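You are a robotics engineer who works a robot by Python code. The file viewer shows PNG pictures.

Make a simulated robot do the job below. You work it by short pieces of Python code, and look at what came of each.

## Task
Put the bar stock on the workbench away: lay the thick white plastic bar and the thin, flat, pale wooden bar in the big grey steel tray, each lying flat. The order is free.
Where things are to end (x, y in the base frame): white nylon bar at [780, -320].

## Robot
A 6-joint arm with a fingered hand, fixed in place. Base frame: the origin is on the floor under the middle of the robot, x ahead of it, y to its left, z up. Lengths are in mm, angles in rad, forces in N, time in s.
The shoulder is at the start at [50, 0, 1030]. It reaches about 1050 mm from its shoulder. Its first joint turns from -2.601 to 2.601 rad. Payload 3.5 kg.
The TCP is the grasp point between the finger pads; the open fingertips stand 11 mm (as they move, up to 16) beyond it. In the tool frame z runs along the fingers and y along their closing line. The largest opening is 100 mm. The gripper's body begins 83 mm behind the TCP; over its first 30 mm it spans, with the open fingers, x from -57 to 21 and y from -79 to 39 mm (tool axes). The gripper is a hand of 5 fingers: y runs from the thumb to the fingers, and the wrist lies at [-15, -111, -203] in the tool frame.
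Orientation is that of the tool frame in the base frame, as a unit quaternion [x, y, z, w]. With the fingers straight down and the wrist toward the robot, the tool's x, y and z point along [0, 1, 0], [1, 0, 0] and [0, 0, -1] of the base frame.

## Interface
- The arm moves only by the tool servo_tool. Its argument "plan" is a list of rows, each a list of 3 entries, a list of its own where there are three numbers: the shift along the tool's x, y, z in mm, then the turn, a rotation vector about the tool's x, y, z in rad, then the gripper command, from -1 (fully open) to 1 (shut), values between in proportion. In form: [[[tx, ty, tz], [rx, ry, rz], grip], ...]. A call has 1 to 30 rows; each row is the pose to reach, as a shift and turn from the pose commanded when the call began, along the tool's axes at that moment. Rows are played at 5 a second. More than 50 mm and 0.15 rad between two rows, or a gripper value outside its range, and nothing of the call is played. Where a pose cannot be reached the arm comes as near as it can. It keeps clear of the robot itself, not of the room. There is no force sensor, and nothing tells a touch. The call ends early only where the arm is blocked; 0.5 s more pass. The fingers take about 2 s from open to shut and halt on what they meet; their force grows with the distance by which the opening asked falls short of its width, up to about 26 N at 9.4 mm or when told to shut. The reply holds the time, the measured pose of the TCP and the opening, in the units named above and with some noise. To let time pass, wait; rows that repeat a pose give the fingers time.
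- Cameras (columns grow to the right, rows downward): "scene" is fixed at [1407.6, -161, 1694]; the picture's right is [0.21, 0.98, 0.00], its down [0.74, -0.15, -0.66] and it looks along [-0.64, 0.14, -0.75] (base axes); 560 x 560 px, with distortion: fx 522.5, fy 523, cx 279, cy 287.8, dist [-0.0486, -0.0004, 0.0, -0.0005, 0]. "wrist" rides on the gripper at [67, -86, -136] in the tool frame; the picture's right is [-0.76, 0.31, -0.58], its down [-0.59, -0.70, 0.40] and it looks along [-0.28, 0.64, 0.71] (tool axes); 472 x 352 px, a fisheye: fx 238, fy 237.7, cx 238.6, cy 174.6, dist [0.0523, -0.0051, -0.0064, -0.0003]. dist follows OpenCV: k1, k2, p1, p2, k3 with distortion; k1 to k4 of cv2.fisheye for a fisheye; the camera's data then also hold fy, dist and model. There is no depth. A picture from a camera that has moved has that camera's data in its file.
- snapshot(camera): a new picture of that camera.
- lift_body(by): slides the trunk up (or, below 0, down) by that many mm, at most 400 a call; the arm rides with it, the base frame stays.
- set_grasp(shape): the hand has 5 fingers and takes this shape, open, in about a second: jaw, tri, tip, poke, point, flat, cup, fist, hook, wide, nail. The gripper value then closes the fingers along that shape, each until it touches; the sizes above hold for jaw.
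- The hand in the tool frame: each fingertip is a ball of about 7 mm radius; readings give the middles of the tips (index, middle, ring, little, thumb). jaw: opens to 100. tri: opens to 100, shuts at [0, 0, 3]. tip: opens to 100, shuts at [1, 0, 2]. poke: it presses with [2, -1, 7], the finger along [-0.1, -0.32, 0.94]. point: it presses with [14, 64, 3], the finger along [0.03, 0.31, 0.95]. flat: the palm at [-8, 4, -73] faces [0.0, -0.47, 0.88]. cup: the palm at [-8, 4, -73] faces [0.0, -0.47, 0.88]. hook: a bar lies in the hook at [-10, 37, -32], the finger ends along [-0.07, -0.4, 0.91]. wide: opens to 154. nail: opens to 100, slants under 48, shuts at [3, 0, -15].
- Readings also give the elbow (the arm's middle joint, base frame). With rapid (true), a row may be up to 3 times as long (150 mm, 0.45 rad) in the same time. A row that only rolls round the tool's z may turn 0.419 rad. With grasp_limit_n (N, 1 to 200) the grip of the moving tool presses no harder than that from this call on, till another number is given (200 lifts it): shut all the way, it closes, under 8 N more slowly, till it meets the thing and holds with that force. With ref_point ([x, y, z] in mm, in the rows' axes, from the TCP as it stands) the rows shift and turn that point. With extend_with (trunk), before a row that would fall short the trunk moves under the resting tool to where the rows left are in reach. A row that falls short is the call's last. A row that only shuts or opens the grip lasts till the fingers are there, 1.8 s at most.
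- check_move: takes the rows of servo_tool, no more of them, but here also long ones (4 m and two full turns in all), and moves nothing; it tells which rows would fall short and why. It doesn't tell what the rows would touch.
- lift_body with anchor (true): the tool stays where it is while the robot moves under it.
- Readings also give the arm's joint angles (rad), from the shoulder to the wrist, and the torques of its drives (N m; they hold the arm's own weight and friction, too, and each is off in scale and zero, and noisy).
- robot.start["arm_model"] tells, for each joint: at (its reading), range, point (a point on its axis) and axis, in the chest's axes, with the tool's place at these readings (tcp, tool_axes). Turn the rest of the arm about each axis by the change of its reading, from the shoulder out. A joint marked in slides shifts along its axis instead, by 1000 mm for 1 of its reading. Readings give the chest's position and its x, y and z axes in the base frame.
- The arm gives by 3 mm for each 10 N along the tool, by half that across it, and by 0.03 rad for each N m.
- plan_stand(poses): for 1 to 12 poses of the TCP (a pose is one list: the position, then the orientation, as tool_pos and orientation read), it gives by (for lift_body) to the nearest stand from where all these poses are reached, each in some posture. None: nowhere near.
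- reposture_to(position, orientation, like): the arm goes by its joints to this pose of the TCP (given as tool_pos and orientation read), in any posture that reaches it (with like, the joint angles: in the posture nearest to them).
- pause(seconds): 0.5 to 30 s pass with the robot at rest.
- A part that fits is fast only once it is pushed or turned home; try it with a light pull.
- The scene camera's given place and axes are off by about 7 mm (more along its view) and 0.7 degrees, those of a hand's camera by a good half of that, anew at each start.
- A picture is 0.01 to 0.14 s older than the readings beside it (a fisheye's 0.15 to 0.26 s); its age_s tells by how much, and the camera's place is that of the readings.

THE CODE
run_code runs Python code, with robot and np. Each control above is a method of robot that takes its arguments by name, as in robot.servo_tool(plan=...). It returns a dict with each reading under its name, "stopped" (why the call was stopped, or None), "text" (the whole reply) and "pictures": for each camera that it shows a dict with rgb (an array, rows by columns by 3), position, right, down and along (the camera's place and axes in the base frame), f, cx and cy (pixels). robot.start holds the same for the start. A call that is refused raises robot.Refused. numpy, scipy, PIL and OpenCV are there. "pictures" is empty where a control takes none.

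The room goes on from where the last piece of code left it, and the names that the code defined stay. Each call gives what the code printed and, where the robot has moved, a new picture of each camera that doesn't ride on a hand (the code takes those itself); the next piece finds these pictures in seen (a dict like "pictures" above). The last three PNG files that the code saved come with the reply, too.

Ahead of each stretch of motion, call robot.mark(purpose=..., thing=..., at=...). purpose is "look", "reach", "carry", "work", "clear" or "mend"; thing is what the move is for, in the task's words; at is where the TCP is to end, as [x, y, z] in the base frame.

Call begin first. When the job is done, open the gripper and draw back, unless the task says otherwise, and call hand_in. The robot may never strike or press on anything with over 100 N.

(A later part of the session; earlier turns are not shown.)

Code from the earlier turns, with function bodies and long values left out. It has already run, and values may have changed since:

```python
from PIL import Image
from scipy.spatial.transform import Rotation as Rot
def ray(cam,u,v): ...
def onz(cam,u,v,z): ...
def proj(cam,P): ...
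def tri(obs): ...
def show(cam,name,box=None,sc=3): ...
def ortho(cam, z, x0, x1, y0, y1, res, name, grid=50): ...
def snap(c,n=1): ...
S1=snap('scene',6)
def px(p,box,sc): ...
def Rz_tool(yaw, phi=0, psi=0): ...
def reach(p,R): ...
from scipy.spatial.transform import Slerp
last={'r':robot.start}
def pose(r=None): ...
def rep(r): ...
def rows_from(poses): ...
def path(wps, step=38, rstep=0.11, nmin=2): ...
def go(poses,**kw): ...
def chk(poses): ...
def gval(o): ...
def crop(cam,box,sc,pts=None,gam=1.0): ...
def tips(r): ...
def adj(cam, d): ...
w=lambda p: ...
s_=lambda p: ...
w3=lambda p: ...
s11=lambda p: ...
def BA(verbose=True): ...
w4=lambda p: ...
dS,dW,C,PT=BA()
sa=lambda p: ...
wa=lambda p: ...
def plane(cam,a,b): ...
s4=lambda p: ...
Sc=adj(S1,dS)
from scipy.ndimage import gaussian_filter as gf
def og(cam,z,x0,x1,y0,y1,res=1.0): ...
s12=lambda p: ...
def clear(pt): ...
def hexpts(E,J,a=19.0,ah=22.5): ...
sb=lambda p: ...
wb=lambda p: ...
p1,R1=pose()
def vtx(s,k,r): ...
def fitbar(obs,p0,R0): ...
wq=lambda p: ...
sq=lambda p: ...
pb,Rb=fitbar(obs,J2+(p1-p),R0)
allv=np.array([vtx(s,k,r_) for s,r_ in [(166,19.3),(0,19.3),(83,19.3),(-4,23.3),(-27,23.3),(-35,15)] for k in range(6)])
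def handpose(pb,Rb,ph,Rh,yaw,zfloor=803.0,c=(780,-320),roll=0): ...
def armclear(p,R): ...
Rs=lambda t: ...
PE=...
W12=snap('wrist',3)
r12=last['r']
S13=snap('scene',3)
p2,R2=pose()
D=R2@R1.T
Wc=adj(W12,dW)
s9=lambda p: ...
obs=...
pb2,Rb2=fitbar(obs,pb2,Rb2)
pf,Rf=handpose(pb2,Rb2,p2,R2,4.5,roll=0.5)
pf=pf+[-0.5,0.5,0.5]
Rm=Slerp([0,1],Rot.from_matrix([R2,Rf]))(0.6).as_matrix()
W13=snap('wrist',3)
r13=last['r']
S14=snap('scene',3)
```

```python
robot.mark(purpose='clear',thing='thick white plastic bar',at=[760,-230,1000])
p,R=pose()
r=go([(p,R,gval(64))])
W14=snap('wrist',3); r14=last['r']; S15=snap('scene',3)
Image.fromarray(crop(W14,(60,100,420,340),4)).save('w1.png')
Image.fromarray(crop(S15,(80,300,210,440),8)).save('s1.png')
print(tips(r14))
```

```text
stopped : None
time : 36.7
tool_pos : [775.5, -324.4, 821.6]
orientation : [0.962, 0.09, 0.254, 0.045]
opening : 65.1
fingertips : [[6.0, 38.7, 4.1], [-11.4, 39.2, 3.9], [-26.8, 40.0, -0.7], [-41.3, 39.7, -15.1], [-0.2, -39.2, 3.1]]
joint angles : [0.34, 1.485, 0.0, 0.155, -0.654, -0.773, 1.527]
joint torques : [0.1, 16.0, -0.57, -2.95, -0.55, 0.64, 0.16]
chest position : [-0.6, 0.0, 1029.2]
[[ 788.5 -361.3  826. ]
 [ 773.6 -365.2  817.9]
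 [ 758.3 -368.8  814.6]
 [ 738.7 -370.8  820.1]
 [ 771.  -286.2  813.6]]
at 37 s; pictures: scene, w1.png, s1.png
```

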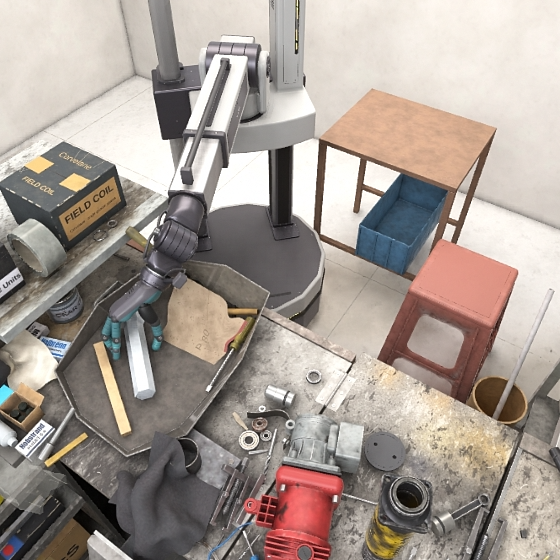

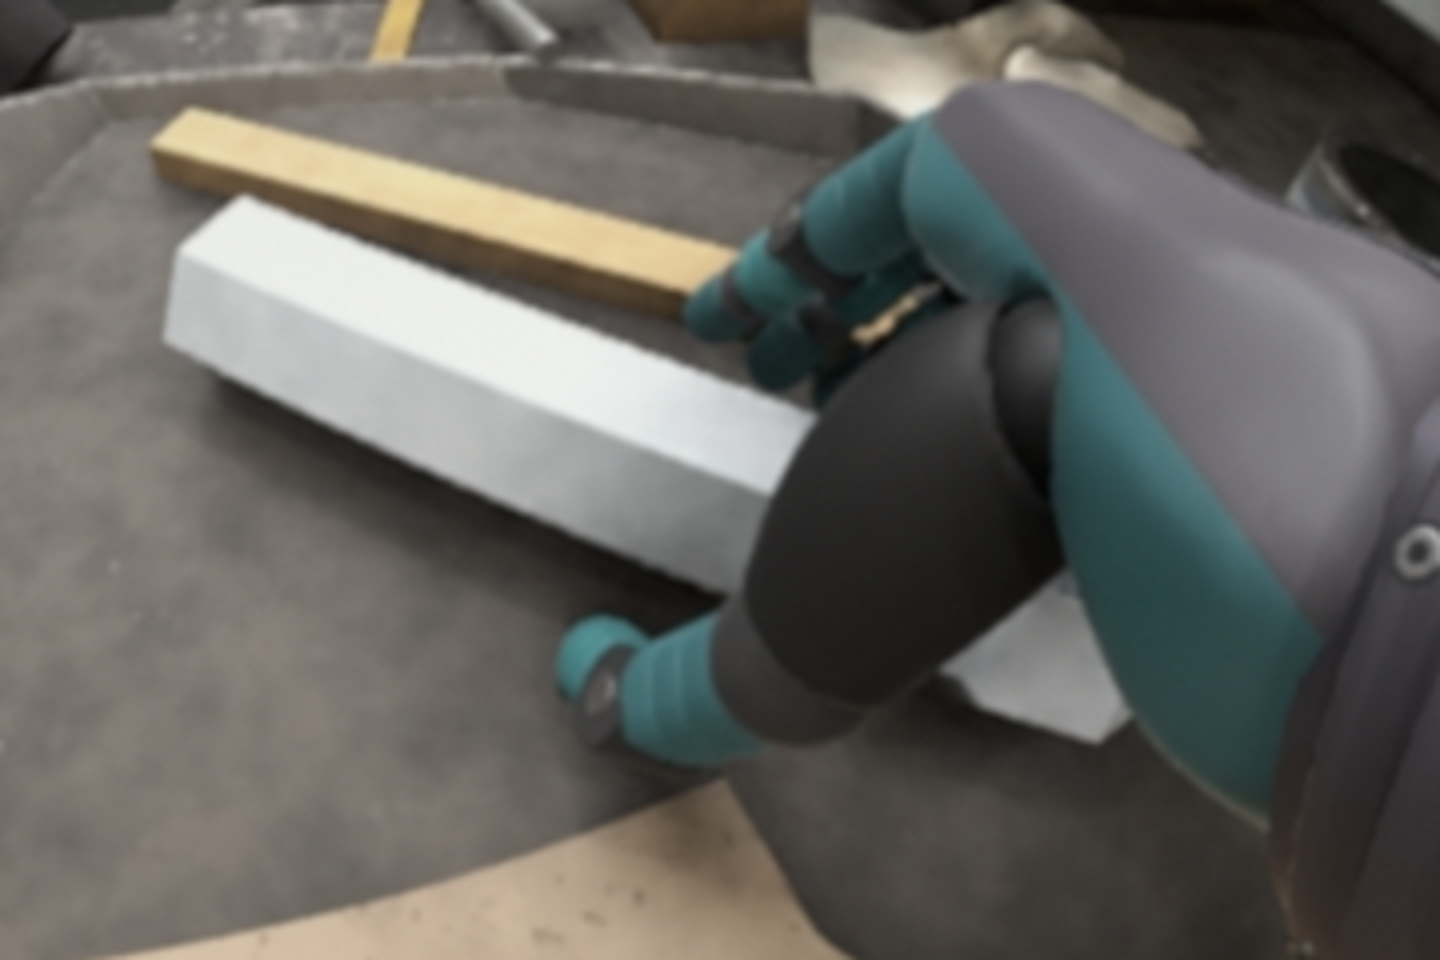

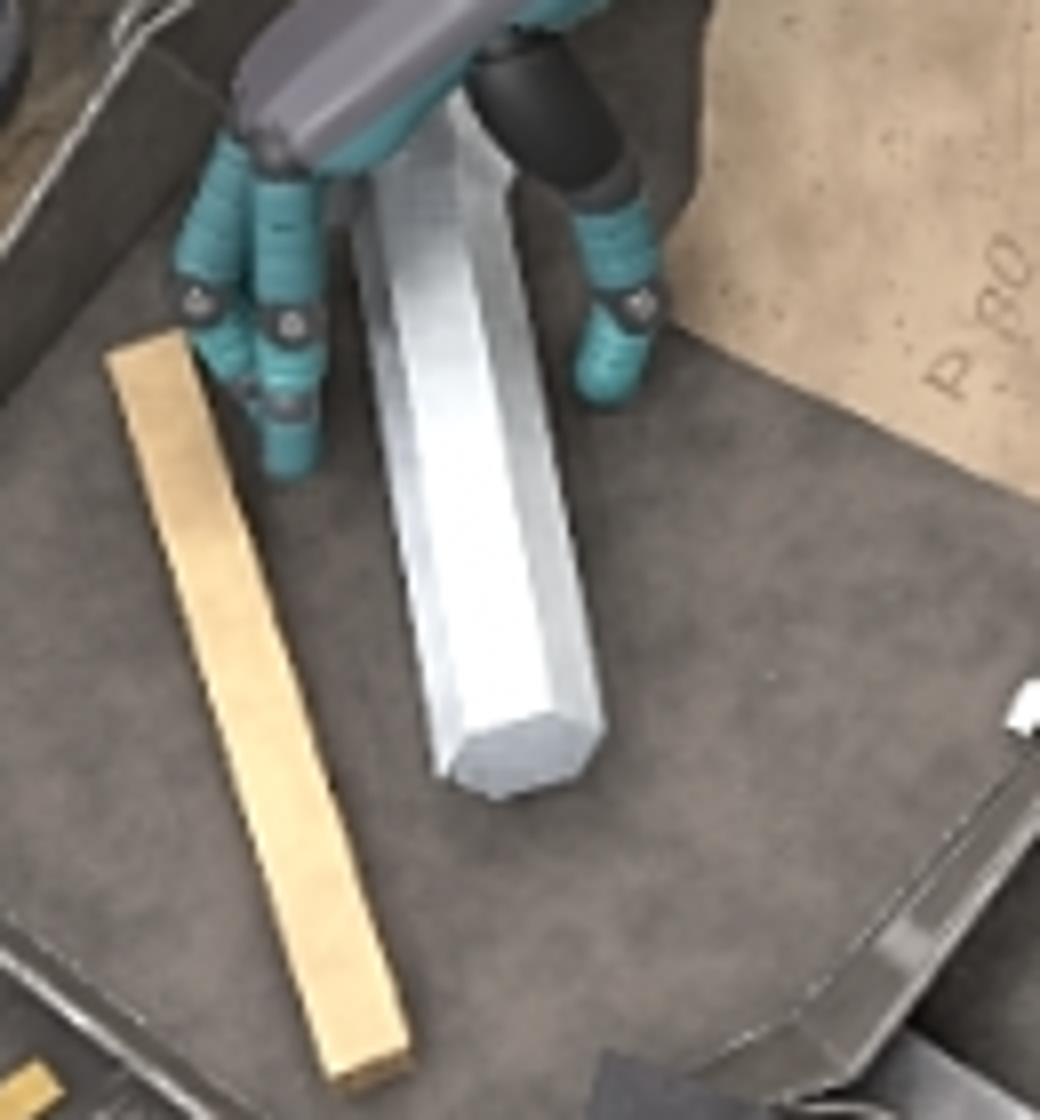

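```python
p,R=pose()
robot.mark(purpose='clear',thing='thick white plastic bar',at=[745,-210,1010])
PF=path([(p+[0,2,50],R,gval(66)),([768,-295,940],R,gval(88)),([745,-210,1010],R,-1)],step=32)
chk(PF)
r=go(PF)
SF=snap('scene',4); WF=snap('wrist',3)
Image.fromarray(crop(SF,(80,300,210,445),8,gam=1.3)).save('s1.png')
show(WF,'w1.png')
d=np.abs(gf(SF['rgb'].astype(float).mean(2),1)-gf(S1['rgb'].astype(float).mean(2),1))
Image.fromarray(np.clip(d*4,0,255).astype(np.uint8)).resize((1120,1120)).save('d.png')
```

```text
every row is in reach
fingertips at the last pose, as now bent (base frame): [[757.0, -249.0, 1014.0], [742.0, -253.0, 1007.0], [727.0, -257.0, 1002.0], [707.0, -259.0, 1007.0], [740.0, -173.0, 1002.0]]
stopped : None
time : 39.7
tool_pos : [743.4, -211.1, 1008.8]
orientation : [0.962, 0.087, 0.256, 0.043]
opening : 98.7
fingertips : [[6.3, 56.4, -1.0], [-10.8, 57.7, 4.3], [-28.3, 57.3, 0.2], [-42.9, 54.1, -21.0], [0.0, -58.1, 3.2]]
joint angles : [0.171, 1.799, 0.0, 0.108, -0.623, -1.126, 1.468]
joint torques : [0.6, 14.03, -0.43, 3.0, -0.63, 0.76, 0.15]
chest position : [-0.7, 0.3, 1029.2]
at 40 s; pictures: scene, s1.png, w1.png, d.png
```

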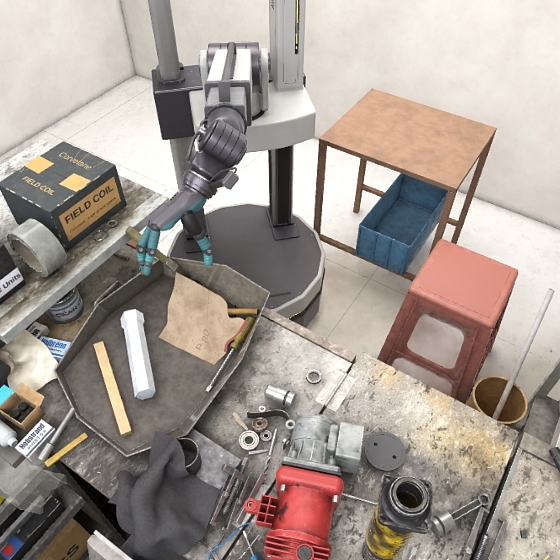

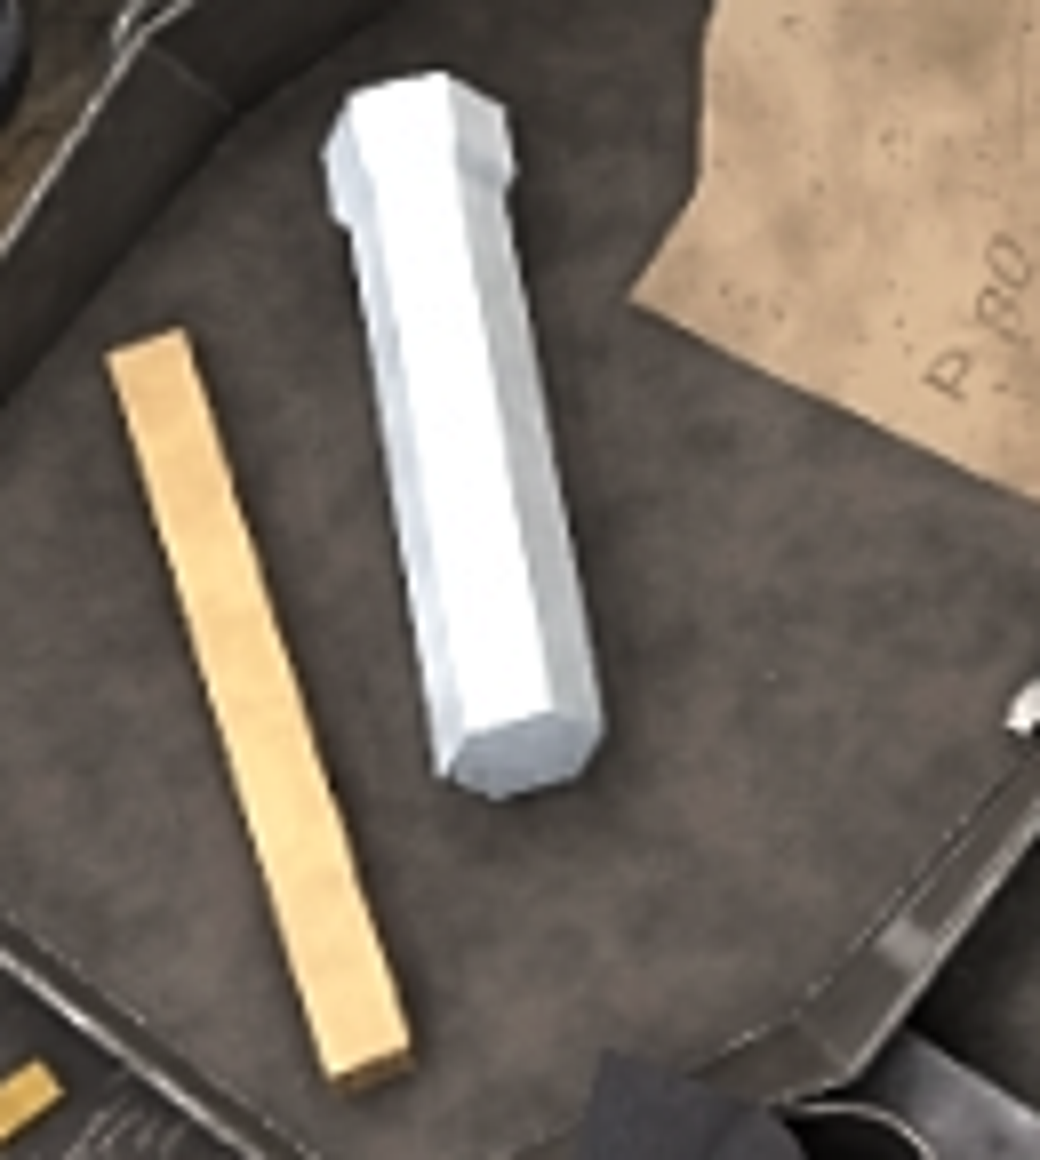

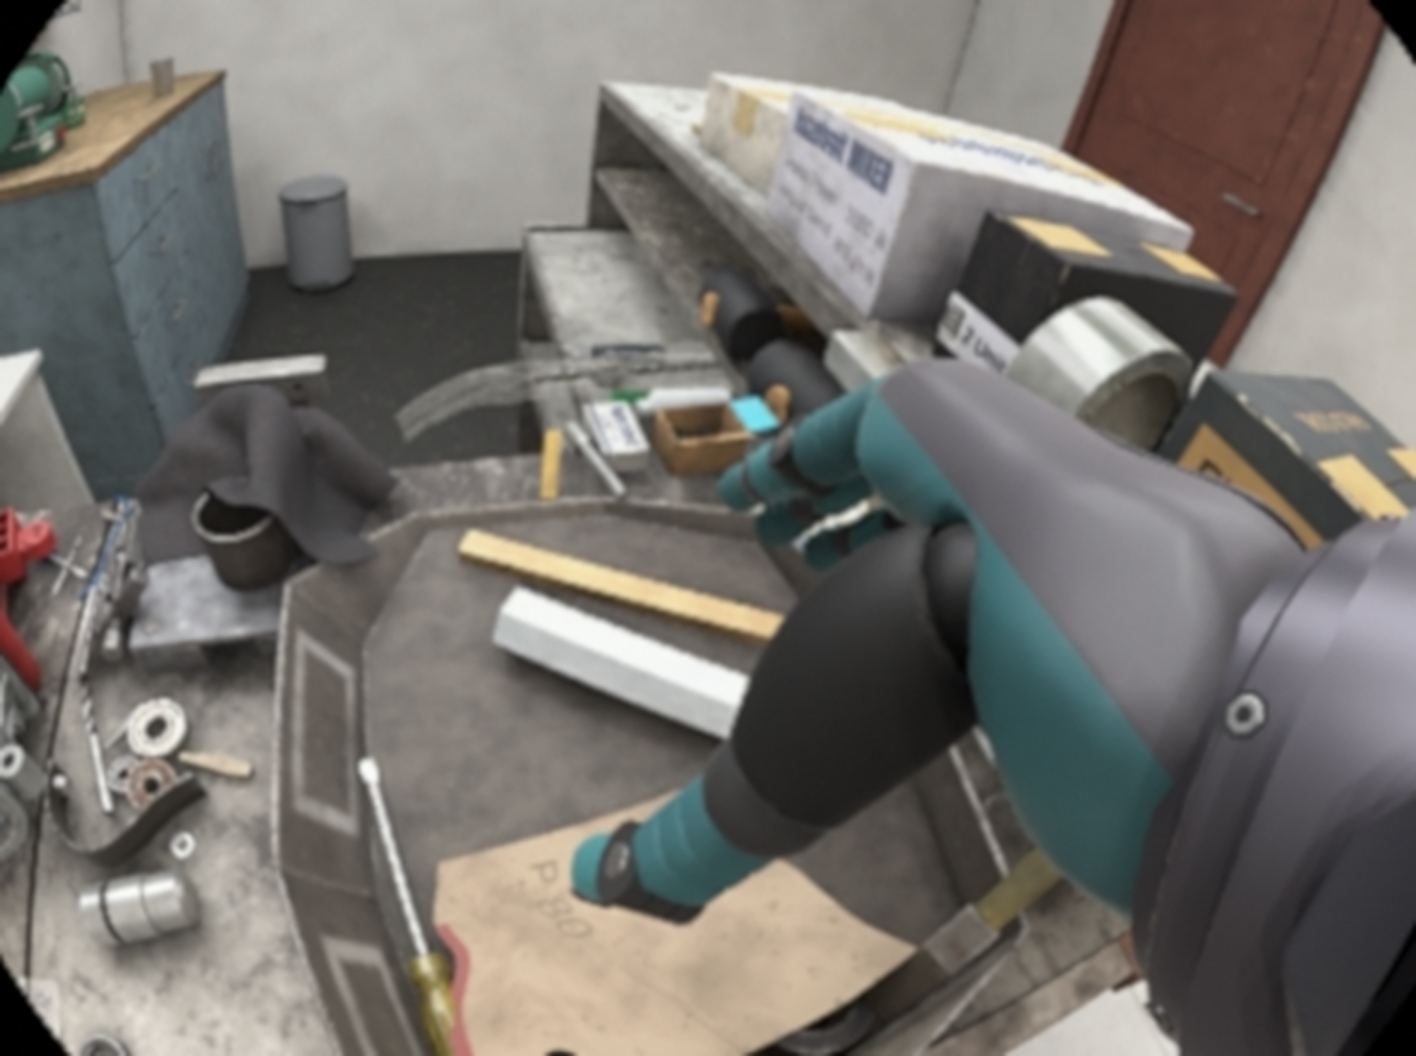

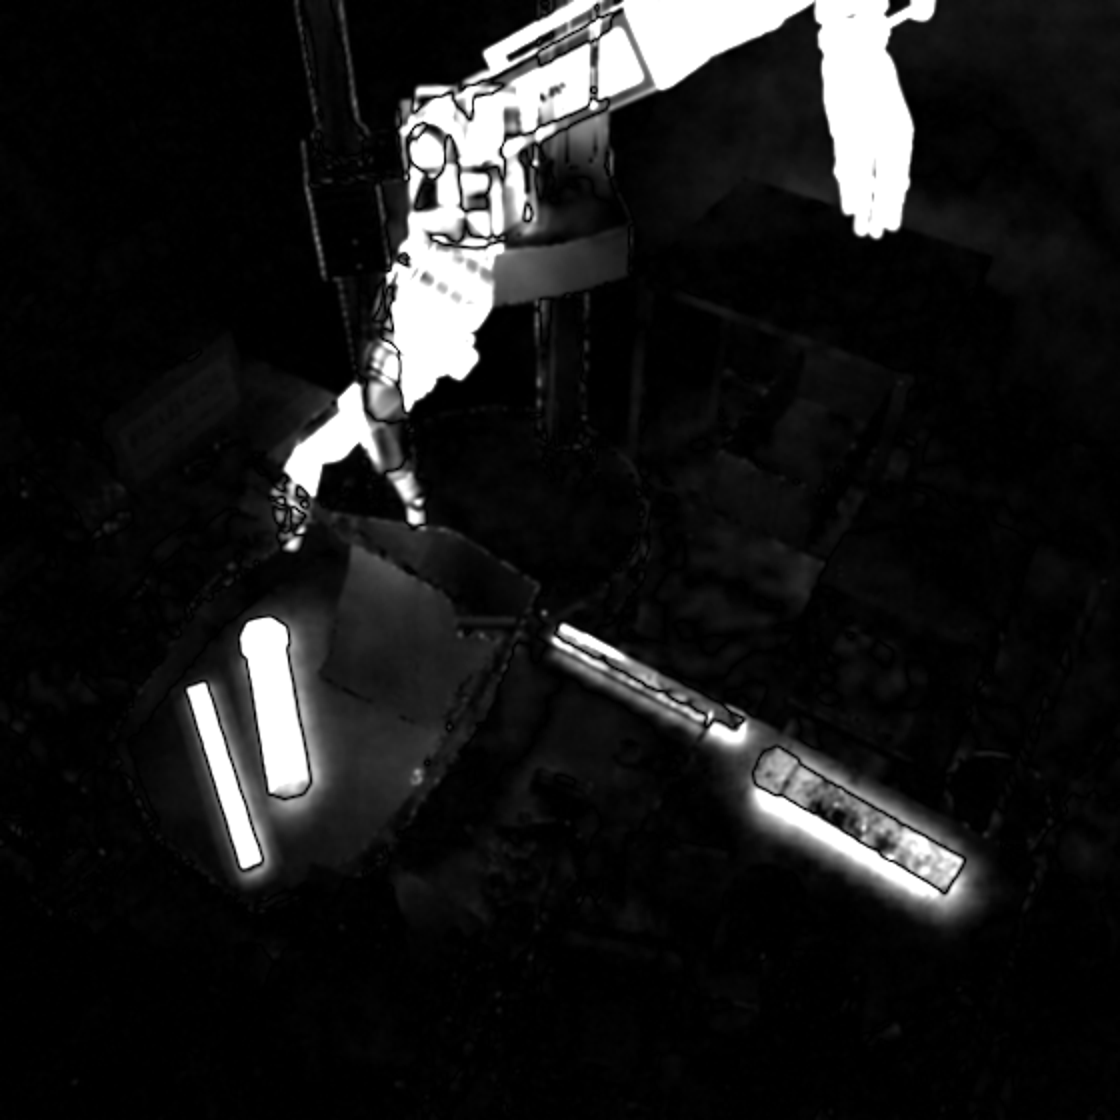

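```python
s8=lambda p:px(p,(80,300),8); WFc=adj(WF,dW); W14c=adj(W14,dW)
obs=[(Sc,vtx(166,0,19.3),s8((607,730))),(Sc,vtx(166,1,19.3),s8((553,708))),(Sc,vtx(166,2,19.3),s8((465,734))),(Sc,vtx(166,3,19.3),s8((437,776))),(Sc,vtx(166,4,19.3),s8((497,802))),(Sc,vtx(166,5,19.3),s8((582,778))),
(Sc,vtx(-27,1,23.3),s8((448,75))),(Sc,vtx(-27,2,23.3),s8((348,100))),
(WFc,vtx(166,2,19.3),w3((517,588))),(WFc,vtx(166,0,19.3),w3((493,641))),
(W14c,vtx(166,2,19.3),wq((246,193))),(W14c,vtx(166,1,19.3),wq((178,247))),(W14c,vtx(166,0,19.3),wq((163,340))),(W14c,vtx(-27,0,23.3),wq((1098,746)))]
pbF,RbF=fitbar(obs,np.array([717,-325,823.]),Rot.from_euler('z',4.5,degrees=True).as_matrix())
print('white centre',pbF+65.5*RbF[:,0])
print('wood far corners',tri([(Sc,*s8((328,1075))),(WFc,*w3((472,530)))]),tri([(Sc,*s8((408,1047))),(WFc,*w3((459,546)))]))
Pw=[onz(Sc,*s8(q),814) for q in [(105,355),(183,326),(408,1047),(328,1075)]]
print(Pw,np.mean(Pw,0),[round(clear(q[:2])) for q in Pw],np.linalg.norm(Pw[1]-Pw[2]))
```

```text
res [-0.2 -0.1 -0.4 -0.2  0.4 -0.6  1.  -0.3  0.6 -0.8 -0.1 -0.6  0.2 -0.7
  1.7 -1.   0.3 -0.4 -0.1 -0.7 -0.7  1.6  0.9  0.1  0.6 -1.  -1.4 -1.2] yaw,pitch,roll [5.4 1.  2.1]
white centre [ 784.5 -320.   824.2]
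wood far corners (array([ 954.3, -360.1,  814.2]), [0.3, 0.3]) (array([ 951.2, -342.3,  815.2]), [0.8, 0.8])
[array([ 741.6, -414.2,  814. ]), array([ 736.4, -394.4,  814. ]), array([ 951. , -341.7,  814. ]), array([ 954.4, -359.9,  814. ])] [ 845.8 -377.6  814. ] [23, 37, 30, 14] 221.03486087917804
at 40 s; pictures: none, as the robot has not moved
```

Request:
hand_in()

```text
Handed in.
```

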